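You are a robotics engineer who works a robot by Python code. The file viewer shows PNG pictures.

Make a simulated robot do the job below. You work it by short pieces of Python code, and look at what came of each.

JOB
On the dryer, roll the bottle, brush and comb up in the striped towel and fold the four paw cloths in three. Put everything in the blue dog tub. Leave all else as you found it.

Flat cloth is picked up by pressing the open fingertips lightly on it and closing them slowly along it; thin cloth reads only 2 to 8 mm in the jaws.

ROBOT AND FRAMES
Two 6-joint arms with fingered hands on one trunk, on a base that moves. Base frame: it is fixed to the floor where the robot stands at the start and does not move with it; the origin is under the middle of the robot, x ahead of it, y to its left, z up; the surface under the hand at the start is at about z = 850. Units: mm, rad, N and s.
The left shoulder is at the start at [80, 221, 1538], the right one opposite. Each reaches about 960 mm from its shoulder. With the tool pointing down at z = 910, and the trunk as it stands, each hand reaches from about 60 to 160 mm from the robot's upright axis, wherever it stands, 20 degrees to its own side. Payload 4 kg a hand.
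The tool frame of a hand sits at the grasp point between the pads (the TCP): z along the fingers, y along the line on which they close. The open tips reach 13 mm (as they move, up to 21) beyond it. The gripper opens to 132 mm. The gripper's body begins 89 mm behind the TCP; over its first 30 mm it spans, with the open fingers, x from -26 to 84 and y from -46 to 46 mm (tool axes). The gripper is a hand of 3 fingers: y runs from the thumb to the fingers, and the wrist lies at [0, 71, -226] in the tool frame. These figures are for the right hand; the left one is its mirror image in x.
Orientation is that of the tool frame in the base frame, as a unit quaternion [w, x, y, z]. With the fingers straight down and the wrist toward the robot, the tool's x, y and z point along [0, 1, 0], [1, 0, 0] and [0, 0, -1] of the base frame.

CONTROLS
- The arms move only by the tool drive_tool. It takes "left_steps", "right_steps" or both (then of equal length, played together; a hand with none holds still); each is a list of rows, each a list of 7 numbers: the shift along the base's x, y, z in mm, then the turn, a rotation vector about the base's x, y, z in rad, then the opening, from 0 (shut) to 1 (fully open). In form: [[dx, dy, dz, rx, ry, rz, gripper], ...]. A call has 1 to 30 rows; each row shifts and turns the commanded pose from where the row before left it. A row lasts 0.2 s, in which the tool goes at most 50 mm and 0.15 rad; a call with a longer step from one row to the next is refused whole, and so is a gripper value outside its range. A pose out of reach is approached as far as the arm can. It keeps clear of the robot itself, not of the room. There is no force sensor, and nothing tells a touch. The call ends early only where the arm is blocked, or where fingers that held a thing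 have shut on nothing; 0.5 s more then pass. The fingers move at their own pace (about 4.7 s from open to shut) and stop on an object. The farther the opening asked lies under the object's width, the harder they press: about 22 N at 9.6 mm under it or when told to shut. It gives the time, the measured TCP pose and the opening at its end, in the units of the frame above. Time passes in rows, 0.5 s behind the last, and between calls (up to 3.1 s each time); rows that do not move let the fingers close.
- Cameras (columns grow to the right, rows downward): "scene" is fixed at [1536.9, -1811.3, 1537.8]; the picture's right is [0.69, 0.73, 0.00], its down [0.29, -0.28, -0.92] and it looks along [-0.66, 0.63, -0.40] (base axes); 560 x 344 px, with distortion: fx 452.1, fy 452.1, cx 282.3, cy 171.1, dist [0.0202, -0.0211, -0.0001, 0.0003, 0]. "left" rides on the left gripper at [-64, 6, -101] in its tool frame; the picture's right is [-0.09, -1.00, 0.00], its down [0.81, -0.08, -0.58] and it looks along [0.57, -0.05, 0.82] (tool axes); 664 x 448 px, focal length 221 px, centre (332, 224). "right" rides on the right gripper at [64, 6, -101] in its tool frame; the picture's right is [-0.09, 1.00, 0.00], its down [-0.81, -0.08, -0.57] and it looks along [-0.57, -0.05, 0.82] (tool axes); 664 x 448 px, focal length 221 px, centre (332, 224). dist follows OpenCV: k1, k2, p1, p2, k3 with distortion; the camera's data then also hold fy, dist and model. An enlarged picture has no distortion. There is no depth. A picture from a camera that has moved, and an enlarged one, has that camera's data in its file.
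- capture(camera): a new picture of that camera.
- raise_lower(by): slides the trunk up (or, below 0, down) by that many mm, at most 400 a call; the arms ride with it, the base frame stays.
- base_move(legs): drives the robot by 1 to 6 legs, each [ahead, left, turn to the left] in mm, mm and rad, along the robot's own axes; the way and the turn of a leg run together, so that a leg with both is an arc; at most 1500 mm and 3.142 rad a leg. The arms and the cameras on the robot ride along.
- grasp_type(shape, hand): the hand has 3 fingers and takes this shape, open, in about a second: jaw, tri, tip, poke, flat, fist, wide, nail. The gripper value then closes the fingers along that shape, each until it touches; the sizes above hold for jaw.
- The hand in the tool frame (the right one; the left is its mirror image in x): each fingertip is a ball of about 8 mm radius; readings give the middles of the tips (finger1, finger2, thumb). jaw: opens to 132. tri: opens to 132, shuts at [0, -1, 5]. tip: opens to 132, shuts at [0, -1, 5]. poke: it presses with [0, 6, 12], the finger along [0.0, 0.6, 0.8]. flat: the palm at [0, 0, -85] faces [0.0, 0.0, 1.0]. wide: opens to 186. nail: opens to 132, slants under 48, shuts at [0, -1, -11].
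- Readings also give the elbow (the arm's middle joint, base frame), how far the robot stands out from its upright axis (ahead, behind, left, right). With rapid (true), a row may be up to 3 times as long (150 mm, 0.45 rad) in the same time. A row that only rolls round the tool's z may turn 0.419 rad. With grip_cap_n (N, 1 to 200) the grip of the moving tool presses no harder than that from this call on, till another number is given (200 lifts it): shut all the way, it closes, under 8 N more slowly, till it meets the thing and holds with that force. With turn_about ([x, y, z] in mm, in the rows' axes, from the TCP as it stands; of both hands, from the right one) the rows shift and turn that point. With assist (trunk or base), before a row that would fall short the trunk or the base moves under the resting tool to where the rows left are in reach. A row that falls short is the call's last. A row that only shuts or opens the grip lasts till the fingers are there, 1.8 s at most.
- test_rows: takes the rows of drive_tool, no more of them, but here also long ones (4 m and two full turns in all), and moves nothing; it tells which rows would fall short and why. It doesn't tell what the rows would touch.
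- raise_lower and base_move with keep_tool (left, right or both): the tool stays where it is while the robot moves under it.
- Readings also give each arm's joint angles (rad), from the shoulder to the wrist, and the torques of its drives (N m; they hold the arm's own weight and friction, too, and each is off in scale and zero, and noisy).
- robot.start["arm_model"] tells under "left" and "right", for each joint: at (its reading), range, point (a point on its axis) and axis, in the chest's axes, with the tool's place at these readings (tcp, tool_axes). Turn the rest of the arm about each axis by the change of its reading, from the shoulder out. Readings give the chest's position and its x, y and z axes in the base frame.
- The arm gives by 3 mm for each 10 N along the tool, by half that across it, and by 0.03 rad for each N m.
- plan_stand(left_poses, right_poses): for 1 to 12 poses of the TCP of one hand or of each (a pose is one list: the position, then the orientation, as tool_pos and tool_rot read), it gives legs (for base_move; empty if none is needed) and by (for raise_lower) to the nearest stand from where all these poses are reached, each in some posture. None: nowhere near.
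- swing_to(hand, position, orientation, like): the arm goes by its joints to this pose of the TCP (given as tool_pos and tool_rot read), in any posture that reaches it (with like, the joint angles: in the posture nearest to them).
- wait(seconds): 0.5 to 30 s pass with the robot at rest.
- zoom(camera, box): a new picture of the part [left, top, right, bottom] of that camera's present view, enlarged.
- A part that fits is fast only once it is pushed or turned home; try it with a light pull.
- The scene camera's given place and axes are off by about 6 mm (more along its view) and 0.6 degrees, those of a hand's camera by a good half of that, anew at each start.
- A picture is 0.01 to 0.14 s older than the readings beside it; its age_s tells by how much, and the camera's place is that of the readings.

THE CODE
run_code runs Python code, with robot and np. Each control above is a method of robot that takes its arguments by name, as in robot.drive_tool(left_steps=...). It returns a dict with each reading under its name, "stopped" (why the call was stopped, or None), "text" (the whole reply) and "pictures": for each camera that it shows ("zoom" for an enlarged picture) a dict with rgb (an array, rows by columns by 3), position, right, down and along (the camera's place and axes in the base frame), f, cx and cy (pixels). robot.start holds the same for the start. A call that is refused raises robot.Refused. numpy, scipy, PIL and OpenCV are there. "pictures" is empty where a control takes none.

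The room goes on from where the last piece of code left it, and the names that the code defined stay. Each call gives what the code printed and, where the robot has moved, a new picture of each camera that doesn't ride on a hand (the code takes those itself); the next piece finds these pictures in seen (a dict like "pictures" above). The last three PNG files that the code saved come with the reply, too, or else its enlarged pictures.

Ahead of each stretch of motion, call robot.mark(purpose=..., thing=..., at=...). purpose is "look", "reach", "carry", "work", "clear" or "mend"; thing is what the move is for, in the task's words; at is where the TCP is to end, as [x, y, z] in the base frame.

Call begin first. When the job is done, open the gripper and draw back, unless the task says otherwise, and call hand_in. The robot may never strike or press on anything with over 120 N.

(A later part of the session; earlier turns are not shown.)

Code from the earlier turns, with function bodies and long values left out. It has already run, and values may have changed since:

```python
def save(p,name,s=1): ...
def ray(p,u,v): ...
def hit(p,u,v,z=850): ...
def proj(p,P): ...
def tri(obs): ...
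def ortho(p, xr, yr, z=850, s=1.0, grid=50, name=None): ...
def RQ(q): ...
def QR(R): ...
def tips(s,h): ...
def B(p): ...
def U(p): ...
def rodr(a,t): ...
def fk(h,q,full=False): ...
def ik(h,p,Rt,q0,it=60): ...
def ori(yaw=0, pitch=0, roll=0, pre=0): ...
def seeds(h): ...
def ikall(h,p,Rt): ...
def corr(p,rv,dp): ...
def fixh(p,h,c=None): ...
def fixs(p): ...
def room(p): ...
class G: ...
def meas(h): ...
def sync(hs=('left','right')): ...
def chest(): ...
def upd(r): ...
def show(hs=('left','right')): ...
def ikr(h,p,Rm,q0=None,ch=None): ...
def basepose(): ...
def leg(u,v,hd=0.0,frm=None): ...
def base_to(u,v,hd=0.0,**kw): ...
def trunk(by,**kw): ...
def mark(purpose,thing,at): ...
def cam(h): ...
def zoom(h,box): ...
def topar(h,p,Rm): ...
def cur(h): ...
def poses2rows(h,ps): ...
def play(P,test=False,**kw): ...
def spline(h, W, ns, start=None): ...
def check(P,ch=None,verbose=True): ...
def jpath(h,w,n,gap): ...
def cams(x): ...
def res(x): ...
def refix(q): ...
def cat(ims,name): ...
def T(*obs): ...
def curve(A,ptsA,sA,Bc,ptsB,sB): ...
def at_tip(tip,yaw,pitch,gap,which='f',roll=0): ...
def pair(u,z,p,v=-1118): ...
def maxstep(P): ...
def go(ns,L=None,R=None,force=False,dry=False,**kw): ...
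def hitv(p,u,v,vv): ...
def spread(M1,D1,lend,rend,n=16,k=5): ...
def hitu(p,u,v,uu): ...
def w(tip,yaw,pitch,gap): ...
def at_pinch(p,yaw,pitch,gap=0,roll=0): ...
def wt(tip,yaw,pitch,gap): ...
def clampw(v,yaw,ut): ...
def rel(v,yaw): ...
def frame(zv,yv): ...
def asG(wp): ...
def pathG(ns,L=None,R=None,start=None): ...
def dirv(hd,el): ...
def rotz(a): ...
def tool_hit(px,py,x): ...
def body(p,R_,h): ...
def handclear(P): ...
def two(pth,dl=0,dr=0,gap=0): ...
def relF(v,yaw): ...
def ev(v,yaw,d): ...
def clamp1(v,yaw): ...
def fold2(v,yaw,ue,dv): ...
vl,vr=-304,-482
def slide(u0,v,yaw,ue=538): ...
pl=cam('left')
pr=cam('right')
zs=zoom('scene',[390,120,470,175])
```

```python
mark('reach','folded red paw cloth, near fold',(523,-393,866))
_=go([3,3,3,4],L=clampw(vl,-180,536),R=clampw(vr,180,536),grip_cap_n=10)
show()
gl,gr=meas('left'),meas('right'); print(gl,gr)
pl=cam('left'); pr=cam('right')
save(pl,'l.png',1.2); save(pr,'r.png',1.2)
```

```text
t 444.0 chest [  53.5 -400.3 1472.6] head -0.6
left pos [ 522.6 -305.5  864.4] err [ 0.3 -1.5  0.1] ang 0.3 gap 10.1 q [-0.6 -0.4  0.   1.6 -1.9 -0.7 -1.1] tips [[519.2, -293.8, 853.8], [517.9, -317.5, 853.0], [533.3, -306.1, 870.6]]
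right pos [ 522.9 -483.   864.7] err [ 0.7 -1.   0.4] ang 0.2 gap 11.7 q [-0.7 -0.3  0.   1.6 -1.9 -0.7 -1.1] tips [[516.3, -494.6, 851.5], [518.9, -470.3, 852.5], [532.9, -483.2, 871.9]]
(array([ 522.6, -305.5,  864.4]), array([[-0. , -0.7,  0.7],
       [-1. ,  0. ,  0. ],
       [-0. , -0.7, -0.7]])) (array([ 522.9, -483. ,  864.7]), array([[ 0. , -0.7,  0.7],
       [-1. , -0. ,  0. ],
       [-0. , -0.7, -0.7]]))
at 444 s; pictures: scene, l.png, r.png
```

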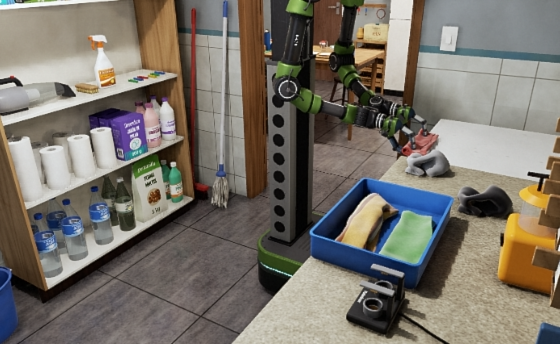

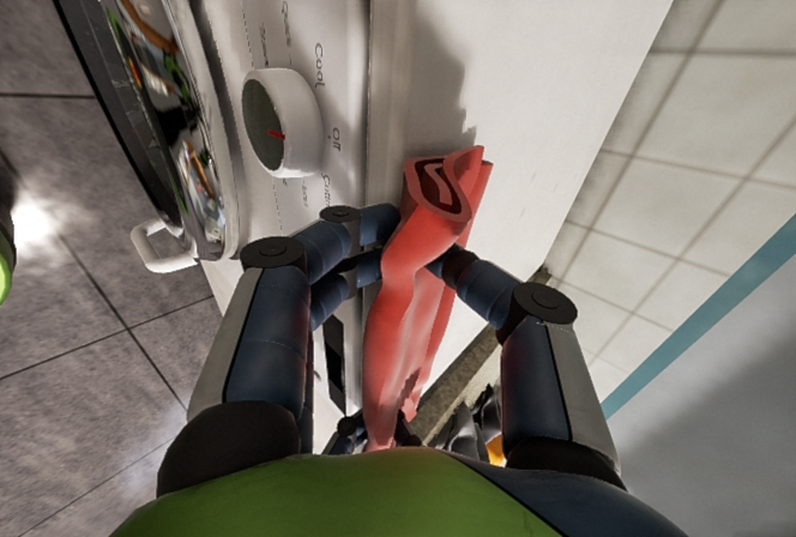

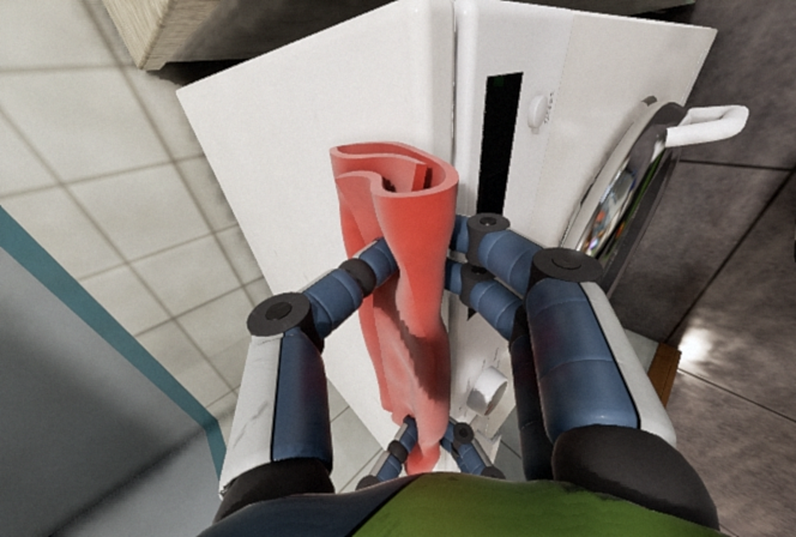

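```python
mark('carry','folded red paw cloth to the blue dog tub',(720,-1176,960))
def liftw(v,yaw): return [[527,v,895,yaw,48,0,0],[590,v,990,yaw,48,0,0],[670,v,1060,yaw,48,0,0]]
_=go([3,4,4],L=liftw(vl,-180),R=liftw(vr,180))
base_to(100,-1178,0.0)
show()
pl=cam('left'); pr=cam('right')
save(pl,'l.png',1.5); save(pr,'r.png',1.5)
zs=zoom('scene',[330,130,470,270]); save(zs,'z.png',2)
```

```text
t 451.6 chest [  104.1 -1173.8  1472.6] head -0.0
left pos [  718.5 -1072.4  1060.1] err [0. 0. 0.] ang 0.0 gap 7.7 q [-0.4 -0.1  0.   2.  -0.9 -0.5 -2.3] tips [[715.9, -1060.0, 1049.2], [715.4, -1085.3, 1049.8], [728.0, -1071.9, 1066.0]]
right pos [  721.  -1249.6  1059.6] err [0. 0. 0.] ang 0.0 gap 10.3 q [-0.4 -0.1  0.   1.9 -0.9 -0.5 -2.3] tips [[716.0, -1261.4, 1048.9], [717.0, -1238.0, 1048.7], [731.1, -1249.6, 1065.6]]
at 452 s; pictures: scene, l.png, r.png, z.png
```

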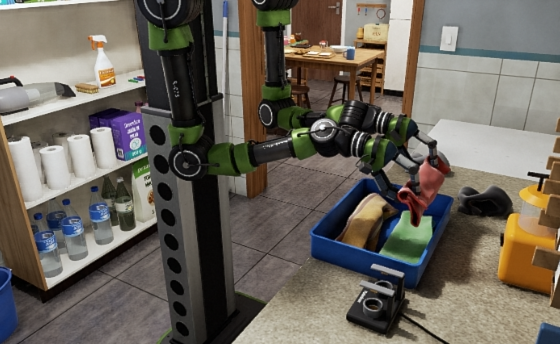

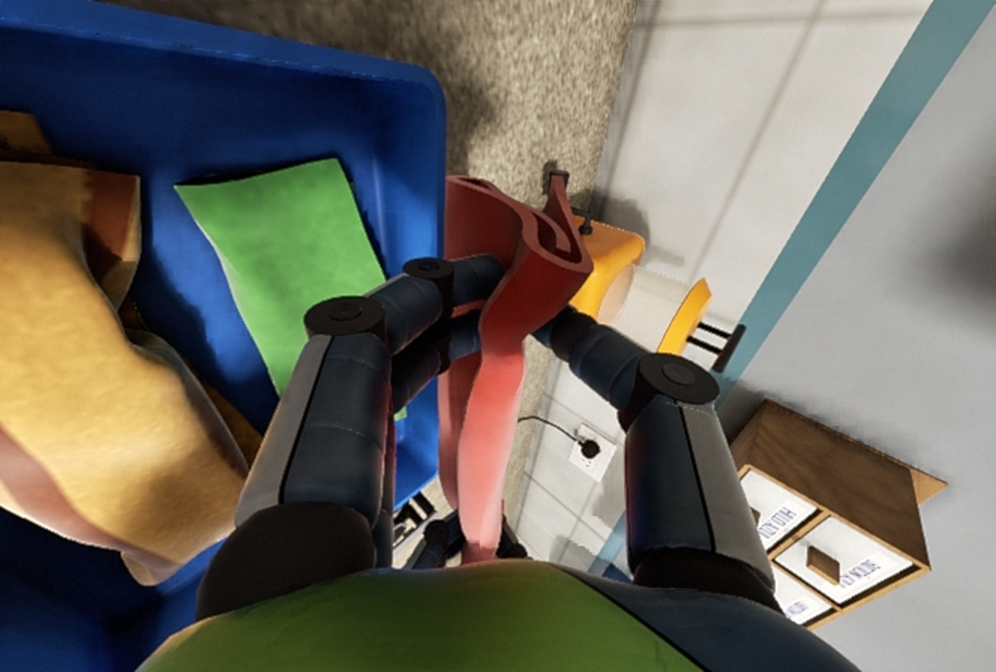

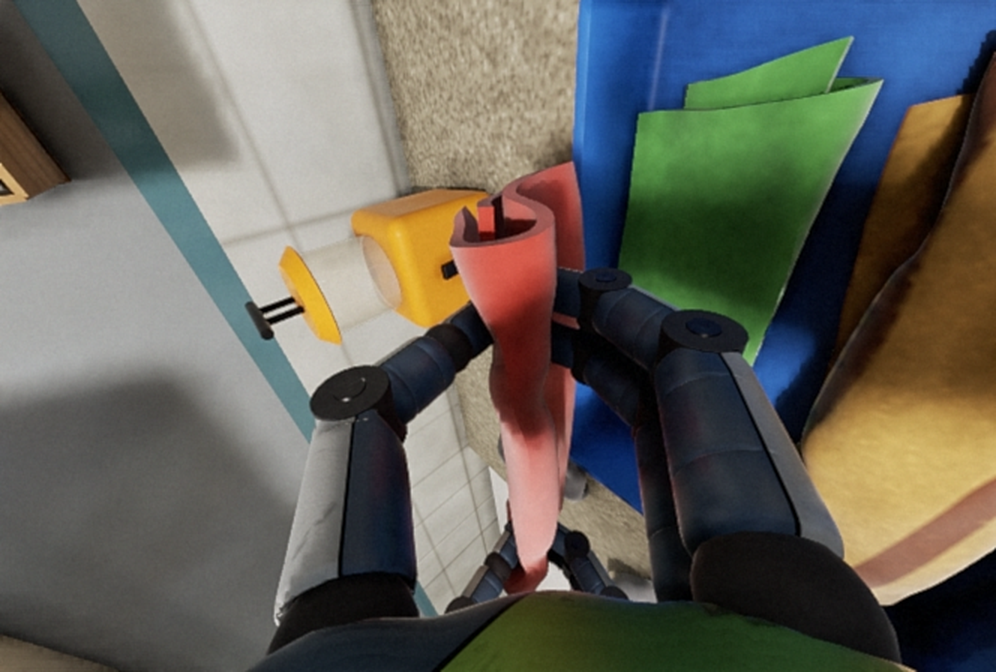

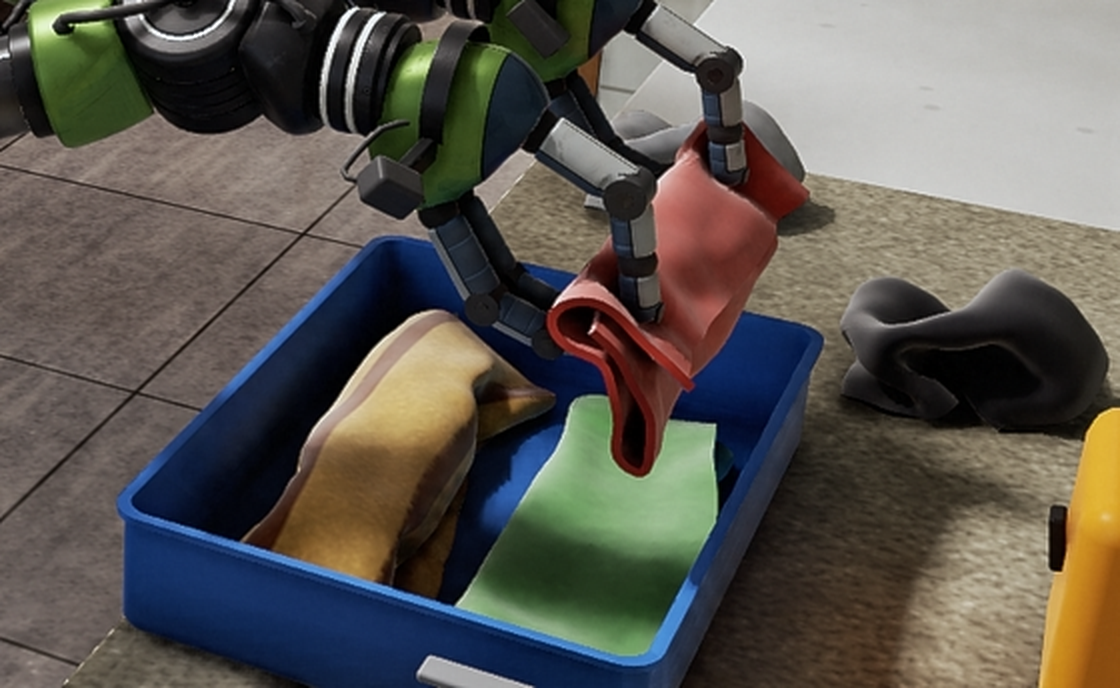

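```python
print('far fold R',np.round(T((pr,568,166,1.5),(zs,636,474,2)),1))
print('near fold R',np.round(T((pr,505,250,1.5),(zs,560,305,2)),1))
print('green flap L',np.round(T((pl,338,158,1.5),(zs,715,424,2)),1))
print('green near L',np.round(T((pl,174,186,1.5),(zs,575,400,2)),1))
print('green near R',np.round(hit(pr,882/1.5,81/1.5,900),1),'flapR',np.round(hit(pr,638/1.5,113/1.5,912),1),'farfoldR',np.round(hit(pr,686/1.5,90/1.5,895),1))
```

```text
far fold R [  747.2 -1288.5  1001.1     1.7]
near fold R [  704.8 -1285.2  1076.6     0.1]
green flap L [  736.8 -1044.9   902.1     0.3]
green near L [  658.4 -1055.    901.      1.9]
green near R [  667.4 -1308.    900. ] flapR [  765.  -1301.9   912. ] farfoldR [  747.3 -1310.6   895. ]
at 452 s; pictures: none, as the robot has not moved
```

```python
a,b=-1089,-1266.5
def place(v,yaw,ztop,du=0,dz=0):
    W=[[720+du,v,ztop+110,yaw,46,0,0],[720+du,v,ztop+60+dz,yaw,44,0,0],[706+du,v,ztop+46+dz,yaw,40,0,0],[696+du,v,ztop+33+dz*0.5,yaw,33,0,0]]
    return W
def rel2(v,yaw,ztop,du=0):
    return [w((676+du,v,ztop+22),yaw,24,22), w((652+du,v,ztop+28),yaw,12,34), w((641+du,v,ztop+48),yaw,8,40), w((641+du,v,1005),yaw,8,44)]
_=go([3,3,2,2],L=place(a,-180,903,0,-5),R=place(b,180,903))
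pl=cam('left'); pr=cam('right')
save(pl,'l.png',1.2); save(pr,'r.png',1.2)
zs=zoom('scene',[330,150,470,270]); save(zs,'z.png',1.6)
```

```text
at 454 s; pictures: scene, l.png, r.png, z.png
```

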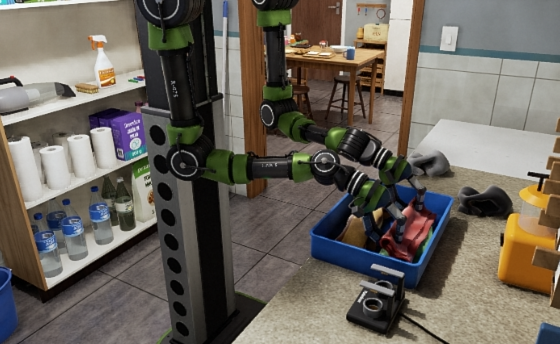

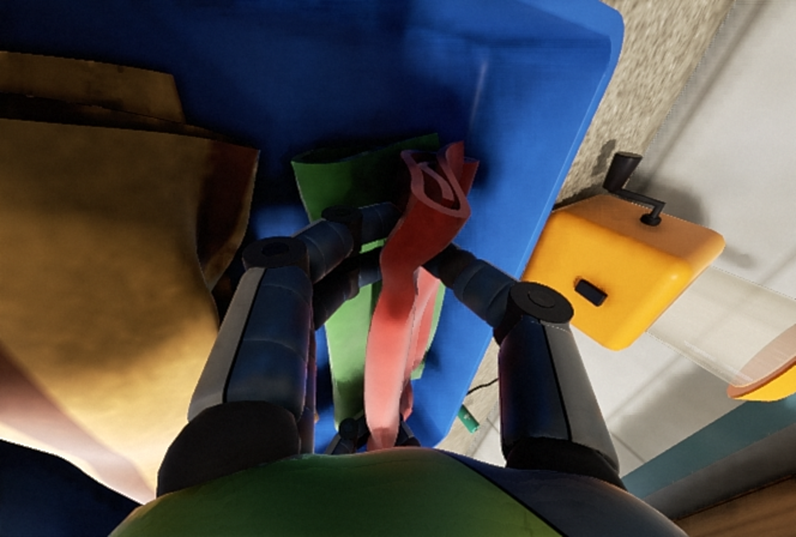

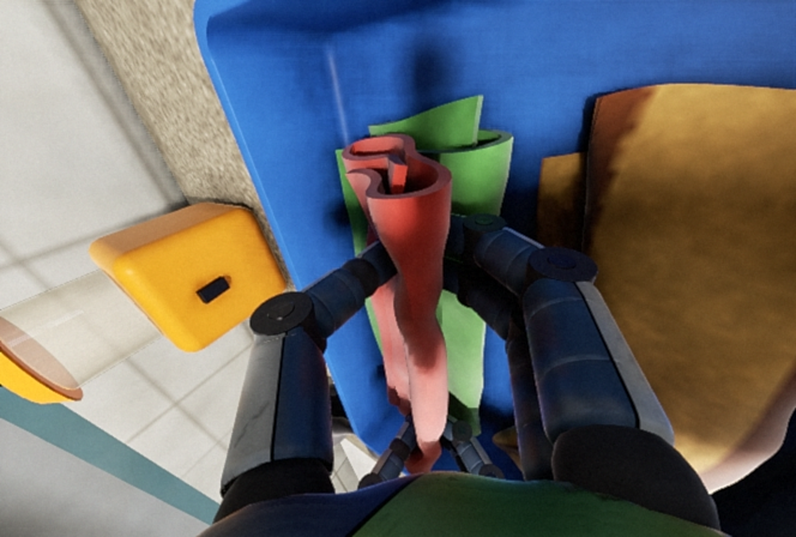

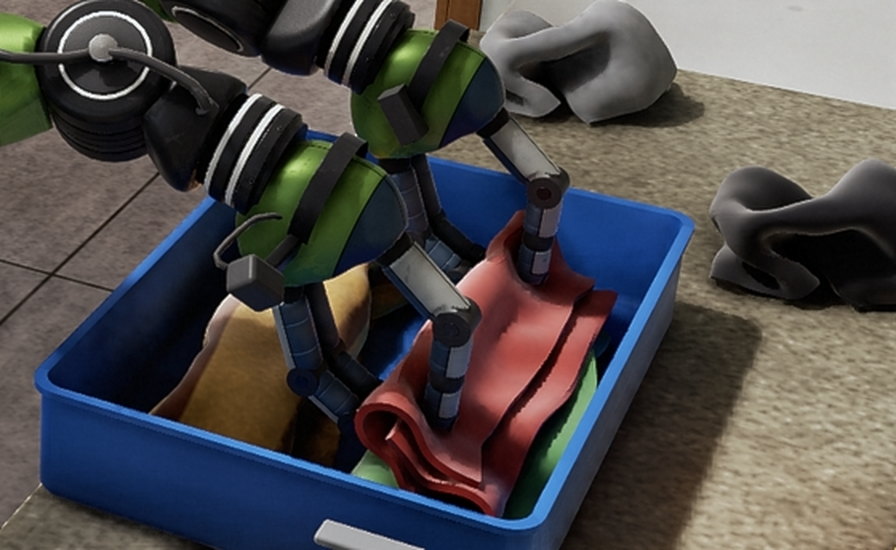

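```python
mark('clear','folded red paw cloth in the tub',(670,-1178,1010))
_=go([4,3,2,3],L=rel2(a,-180,903),R=rel2(b,180,903))
show()
pl=cam('left'); pr=cam('right')
save(pl,'l.png',1.5); save(pr,'r.png',1.5)
zs=zoom('scene',[330,150,470,270]); save(zs,'z.png',1.6)
```

```text
t 457.2 chest [  104.7 -1173.2  1472.6] head 0.0
left pos [  669.7 -1088.6  1014.4] err [-0.3  0.4  0.3] ang 0.2 gap 43.3 q [-0.3  0.1  0.   1.9 -0.3 -1.2 -2.8] tips [[640.7, -1076.2, 1005.6], [640.5, -1100.4, 1004.5], [700.7, -1088.3, 1014.4]]
right pos [  669.6 -1266.1  1013.6] err [-0.4  0.4 -0.5] ang 0.2 gap 43.1 q [-0.3  0.1  0.   1.9 -0.3 -1.2 -2.8] tips [[641.4, -1278.1, 1004.9], [640.5, -1254.5, 1004.3], [700.9, -1266.2, 1013.5]]
at 457 s; pictures: scene, l.png, r.png, z.png
```

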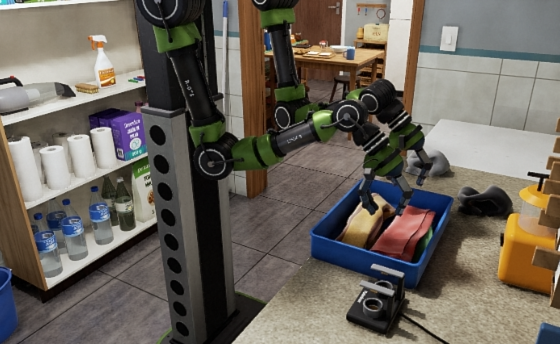

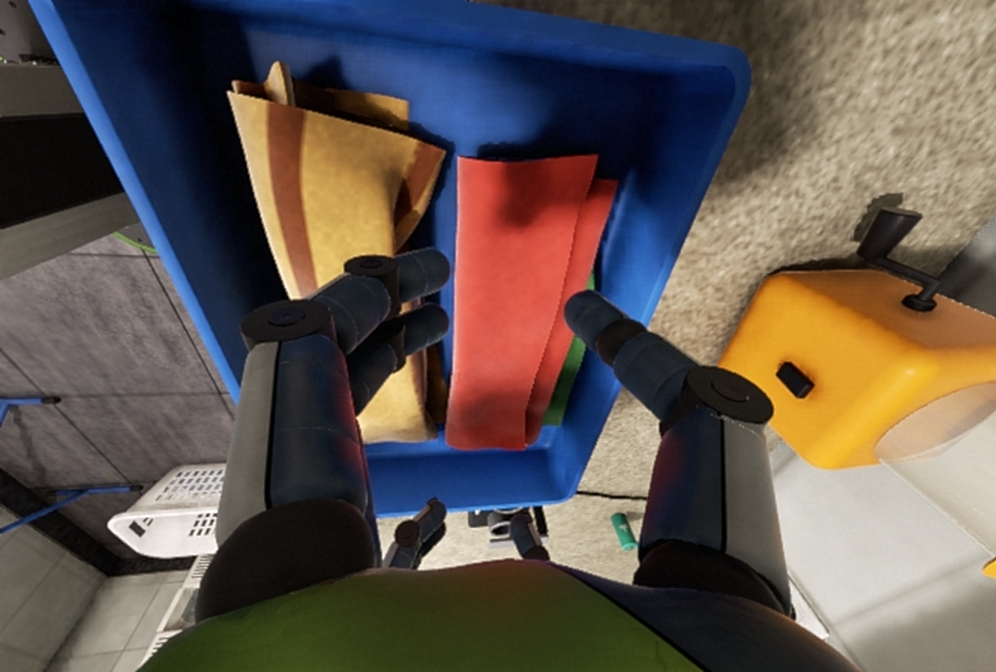

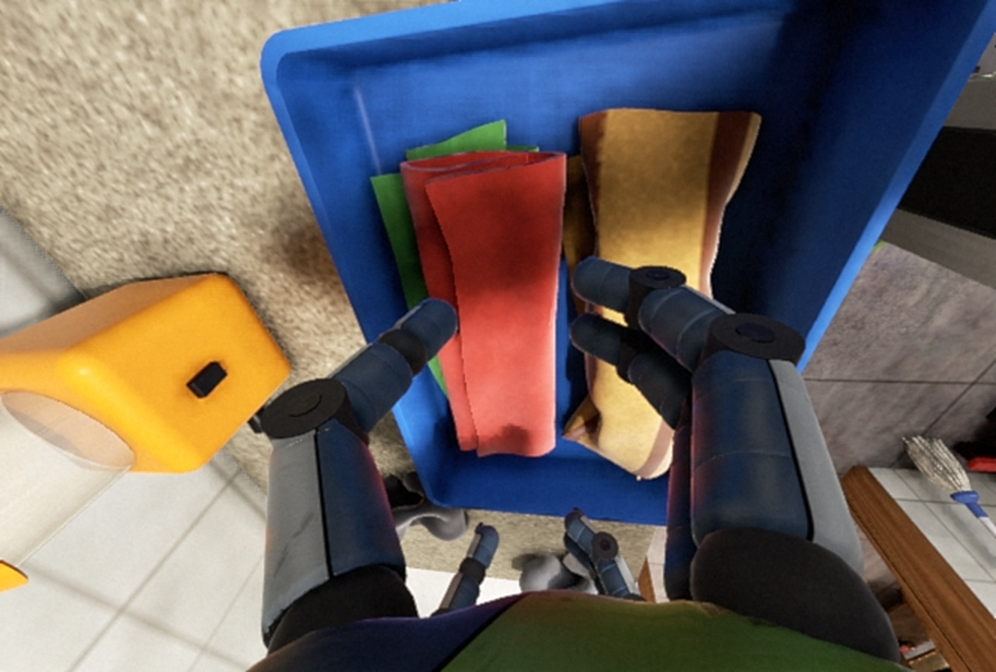

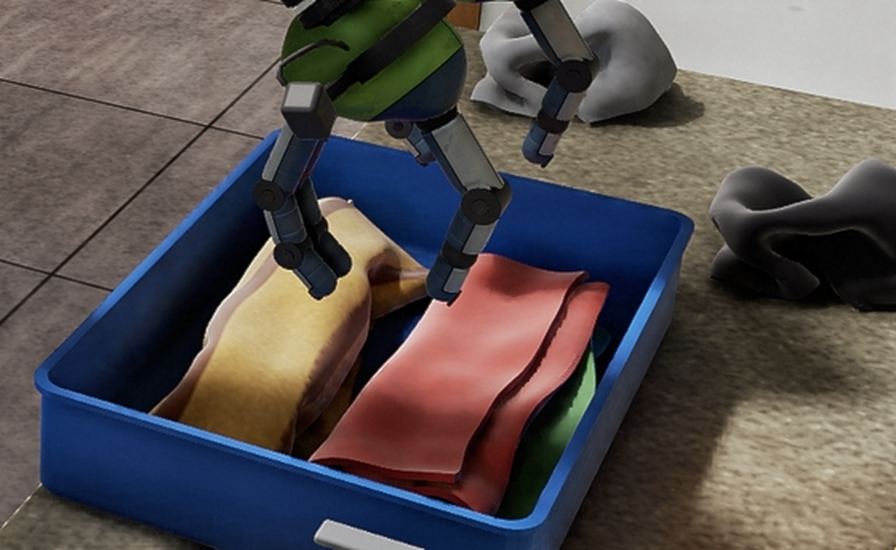

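```python
from PIL import Image
def saveg(p,name,s=1,gam=0.5):
    a=(np.clip(p['rgb']/255.,0,1)**gam*255).astype(np.uint8)
    im=Image.fromarray(a); im=im.resize((int(im.width*s),int(im.height*s)),Image.LANCZOS); im.save(name)
zd=zoom('scene',[452,178,520,222]); saveg(zd,'z1.png',2,0.5)
zg=zoom('scene',[400,142,460,184]); saveg(zg,'z2.png',2,0.8)
```

```text
at 457 s; pictures: z1.png, z2.png
```

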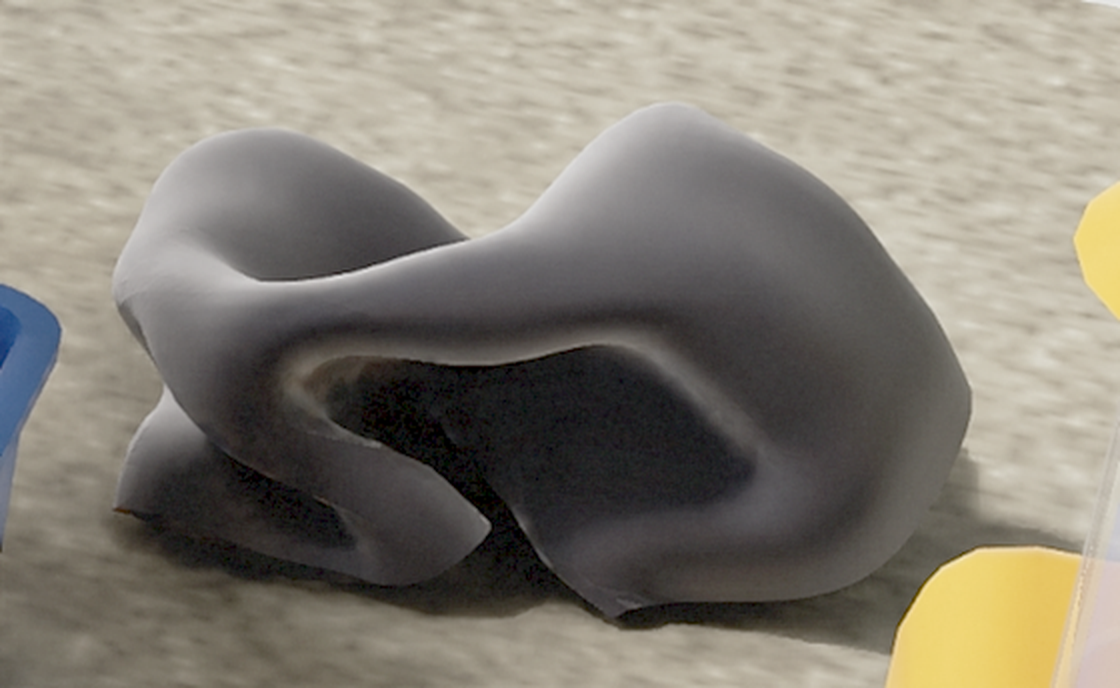

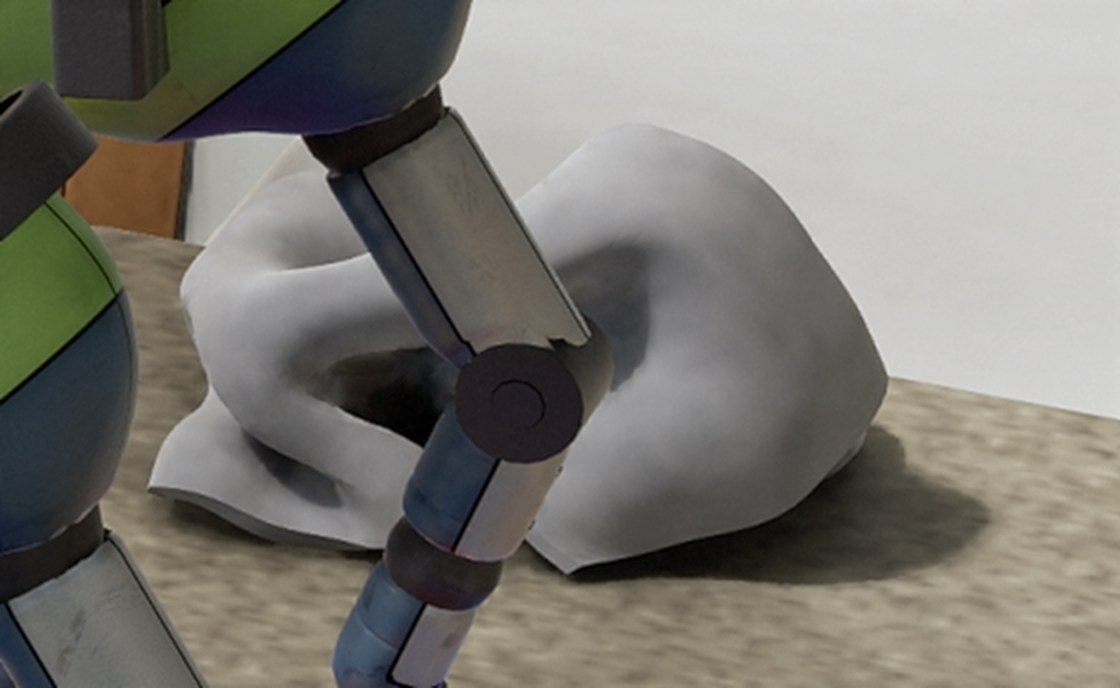

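```python
mark('reach','dark gray paw cloth',(690,-885,1010))
base_to(115,-880,0.0)
show()
pl=cam('left'); pr=cam('right')
saveg(pl,'l.png',1.5,0.7); saveg(pr,'r.png',1.5,0.7)
```

```text
t 459.4 chest [ 120.3 -887.3 1472.6] head -0.4
left pos [ 686.  -805.7 1014.7] err [0. 0. 0.] ang 0.0 gap 43.3 q [-0.3  0.1  0.   1.9 -0.3 -1.2 -2.8] tips [[657.2, -793.0, 1005.9], [656.7, -817.2, 1004.8], [717.0, -805.7, 1014.7]]
right pos [ 684.6 -983.2 1013.6] err [0. 0. 0.] ang 0.0 gap 43.1 q [-0.3  0.1  0.   1.9 -0.3 -1.2 -2.8] tips [[656.3, -995.0, 1004.9], [655.5, -971.4, 1004.3], [715.8, -983.5, 1013.5]]
at 459 s; pictures: scene, l.png, r.png
```

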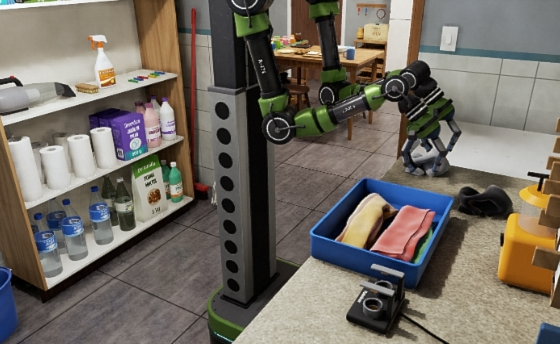

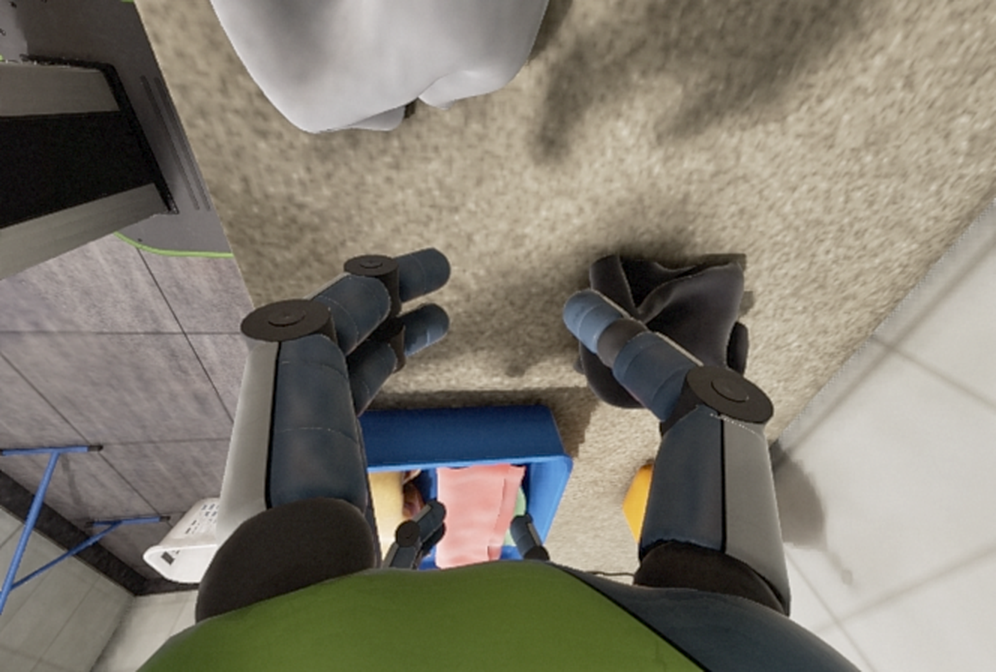

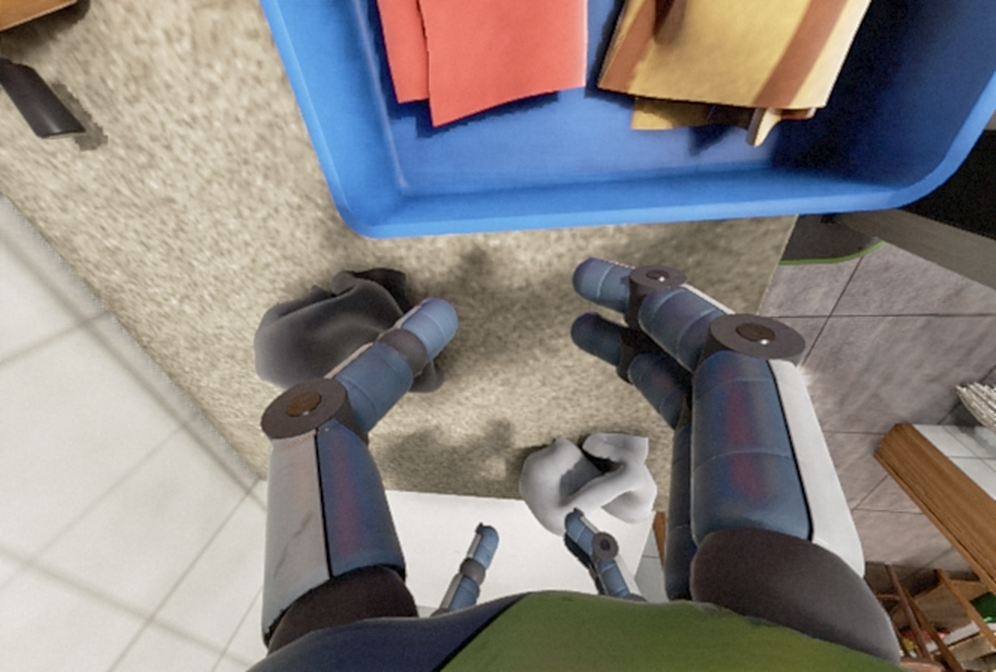

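```python
zl=zoom('left',[360,150,520,290]); saveg(zl,'z1.png',1.6,0.5)
zr=zoom('right',[160,160,320,280]); saveg(zr,'z2.png',1.6,0.5)
zr2=zoom('right',[335,275,455,365]); saveg(zr2,'z.png',1.6,0.8)
```

```text
at 459 s; pictures: z1.png, z2.png, z.png
```

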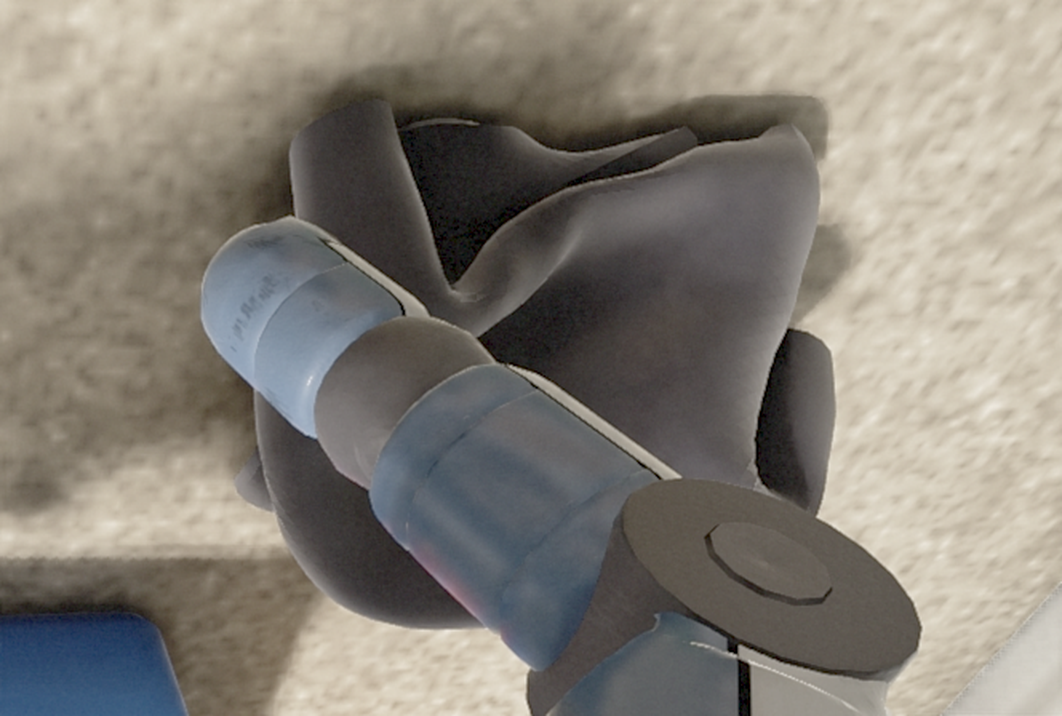

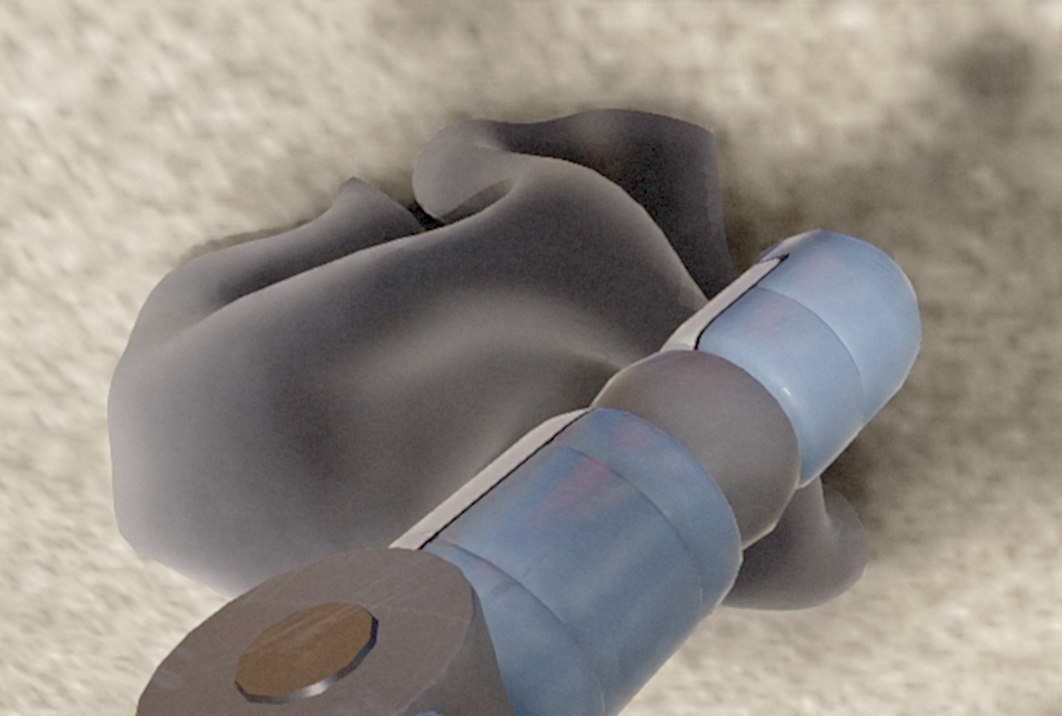

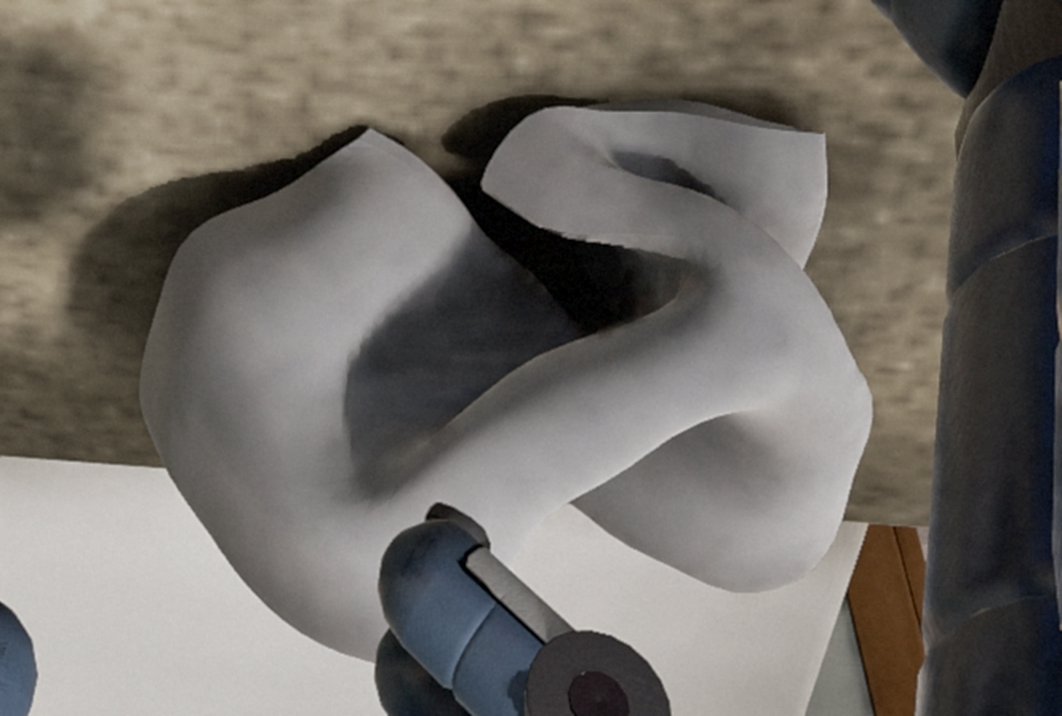

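```python
print('corner',np.round(T((zr,713,133,1.6),(zd,116,510,2)),1))
print('bend',np.round(T((zr,415,178,1.6),(zd,489,525,2)),1))
print('farcorner',np.round(T((zr,354,178,1.6),(zd,616,614,2)),1))
print('right edge'); _=curve(zr,[(680,120),(640,112),(600,110),(560,118),(500,121)],1.6,zd,[(116,510),(170,525),(230,548),(300,567),(385,585),(440,572)],2)
print('near edge'); _=curve(zr,[(718,180),(722,220),(732,280)],1.6,zd,[(116,510),(122,465),(140,425),(165,392)],2)
print('overhang'); _=curve(zr,[(560,160),(620,190),(670,250),(705,297)],1.6,zd,[(350,500),(280,470),(210,435),(170,385),(130,330),(115,280)],2)
print('L near edge pt',np.round(T((zl,237,480,1.6),(zr,732,285,1.6)),1))
print('horn',np.round(T((zl,292,160,1.6),(zr,867,545,1.6)),1))
print('light corner',np.round(T((zr2,824,135,1.6),(zg,150,487,2)),1))
```

```text
corner [ 787.6 -945.5  885.3    0.7]
bend [ 849.2 -942.7  896.9    1.9]
farcorner [ 873.  -937.7  883.5    0.8]
right edge
(680, 120) [[791.4, -950.3, 888.2]]
(640, 112) [[798.7, -952.7, 889.1]]
(600, 110) [[807.8, -952.9, 887.7]]
(560, 118) [[818.0, -950.8, 885.9]]
(500, 121) [[831.3, -950.8, 886.0]]
near edge
(718, 180) [[786.9, -937.2, 888.6]]
(722, 220) [[787.0, -929.8, 891.7]]
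(732, 280) [[787.9, -916.4, 893.1]]
overhang
(560, 160) [[807.6, -951.3, 906.8], [784.4, -967.6, 942.0]]
(620, 190) []
(670, 250) []
(705, 297) [[799.1, -908.1, 885.9], [781.6, -927.1, 917.1]]
L near edge pt [ 776.6 -925.5  909.     2.8]
horn [ 773.2 -842.8  893.1    0.5]
light corner [ 579.6 -761.   889.6    0. ]
at 459 s; pictures: none, as the robot has not moved
```

```python
mark('reach','dark gray paw cloth, near right corner',(797,-938,902))
Rw=[w((745,-945,975),180,10,48), w((764,-938,925),180,11,48), w((767,-938,891.3),180,11,48)]
_=go([4,3,4],R=Rw)
show(['right'])
pr=cam('right'); saveg(pr,'r.png',1.5,0.6)
zd2=zoom('scene',[440,165,520,222]); saveg(zd2,'z.png',1.6,0.6)
```

```text
t 462.1 chest [ 120.5 -883.2 1472.6] head -0.4
right pos [ 797.7 -934.8  903. ] err [0.2 3.2 0.7] ang 0.2 gap 47.5 q [-0.3  0.4  0.   1.2 -0.4 -0.8 -2.7] tips [[767.1, -947.0, 891.8], [767.1, -923.0, 892.0], [830.2, -935.6, 905.1]]
at 462 s; pictures: scene, r.png, z.png
```

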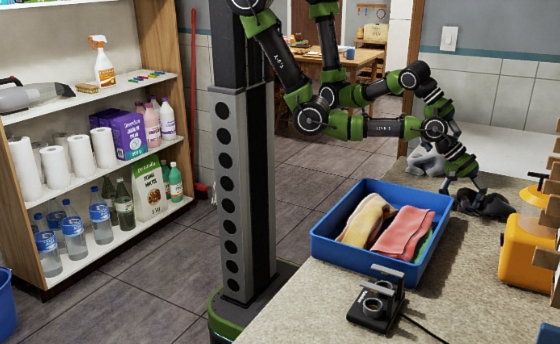

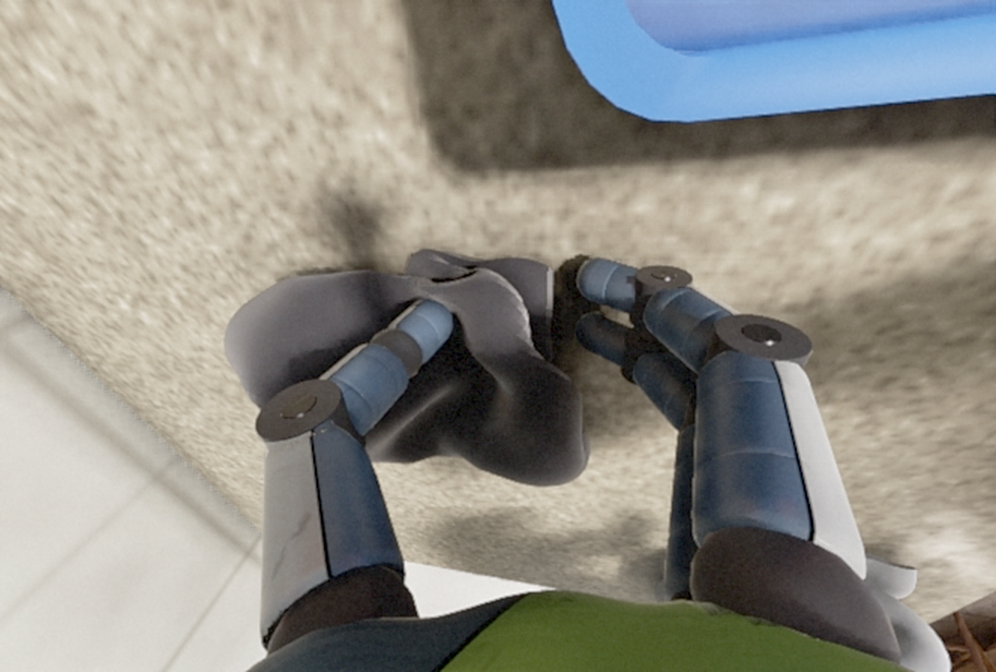

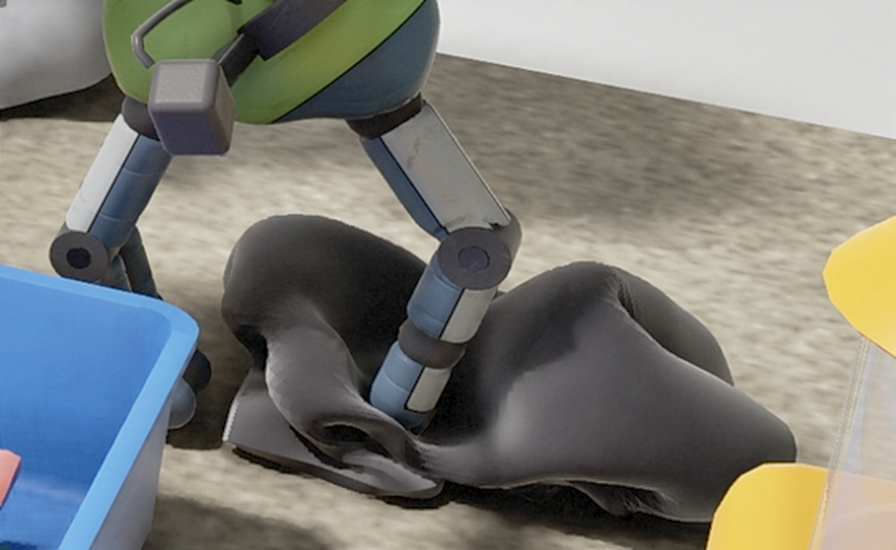

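```python
Rw=[w((779,-940,891.3),180,13,22), w((788,-940,891.5),180,16,0), w((788,-940,891.5),180,16,0)]
_=go([5,5,2],R=Rw,grip_cap_n=14)
show(['right'])
pr=cam('right'); saveg(pr,'r.png',1.5,0.6)
zd2=zoom('scene',[440,165,520,222]); saveg(zd2,'z.png',1.6,0.6)
```

```text
t 465.2 chest [ 120.4 -883.2 1472.6] head -0.4
right pos [ 794.1 -936.6  899.6] err [-0.2  3.4  1.1] ang 0.1 gap 9.7 q [-0.4  0.3  0.   1.3 -0.5 -0.7 -2.6] tips [[792.3, -948.4, 893.5], [790.6, -923.7, 892.7], [818.3, -936.1, 902.0]]
at 465 s; pictures: scene, r.png, z.png
```

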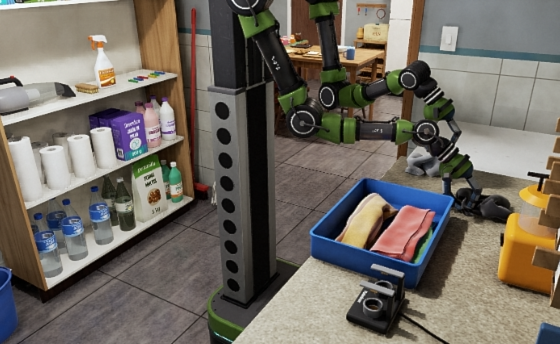

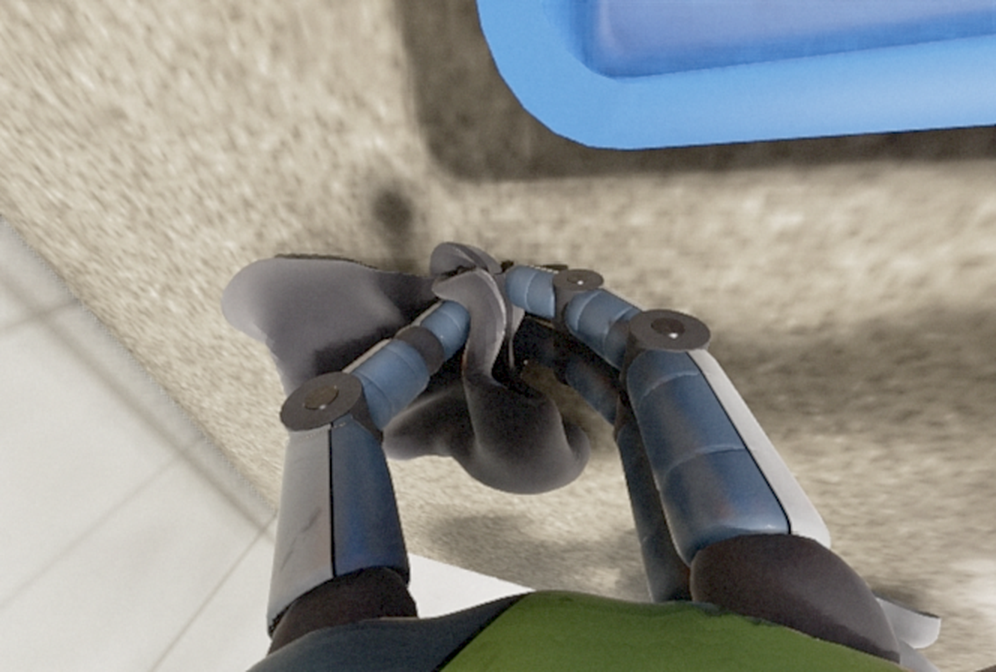

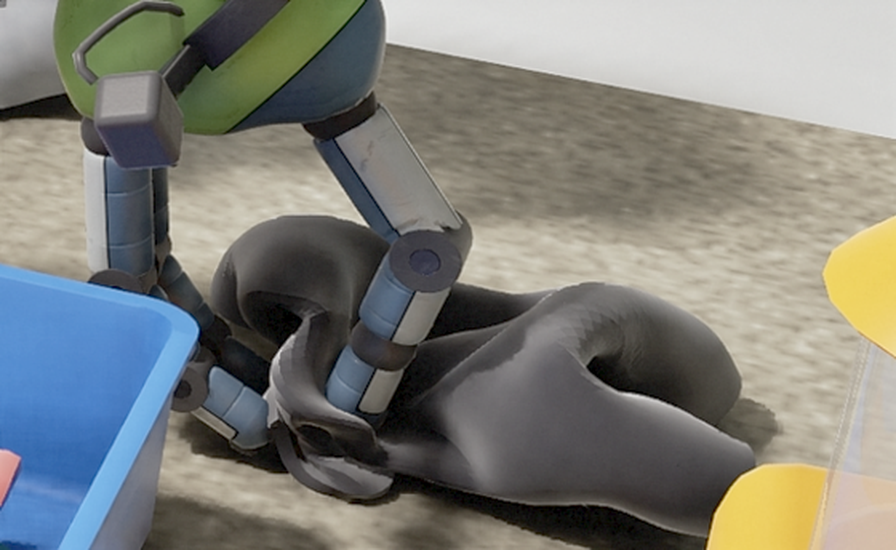

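```python
mark('carry','dark gray paw cloth to the dryer',(690,-485,1295))
Rw=[[794,-939,912,180,16,0,0],[790,-935,1000,179,18,0,0],[770,-950,1160,176,24,0,0],[752,-968,1295,172,32,0,0]]
Lw=[[686,-803,1017,-180,8,-4,43],[695,-780,1040,-179,5,-25,48],[720,-755,1065,-175,0,-55,55],[730,-745,1075,-171,-3,-75,60]]
_=go([3,3,5,5],L=Lw,R=Rw)
show()
pl=cam('left'); saveg(pl,'l.png',1.5,0.6)
zs=zoom('scene',[400,20,540,200]); saveg(zs,'z.png',2,0.6)
```

```text
t 470.0 chest [ 121.2 -882.5 1472.6] head -0.4
left pos [ 729.4 -743.  1075.5] err [-0.6  2.   0.5] ang 0.3 gap 59.2 q [ 0.3  0.3  0.   1.4  1.2 -1.3 -2.9] tips [[689.2, -744.6, 1069.6], [695.1, -751.3, 1091.3], [768.1, -747.9, 1068.0]]
right pos [ 751.8 -966.1 1295.5] err [-0.2  1.9  0.5] ang 0.3 gap 9.9 q [-0.4  0.5  0.   2.2 -0.5 -1.5 -2.9] tips [[750.9, -978.0, 1289.8], [752.3, -953.4, 1290.3], [773.2, -969.1, 1304.0]]
at 470 s; pictures: scene, l.png, z.png
```

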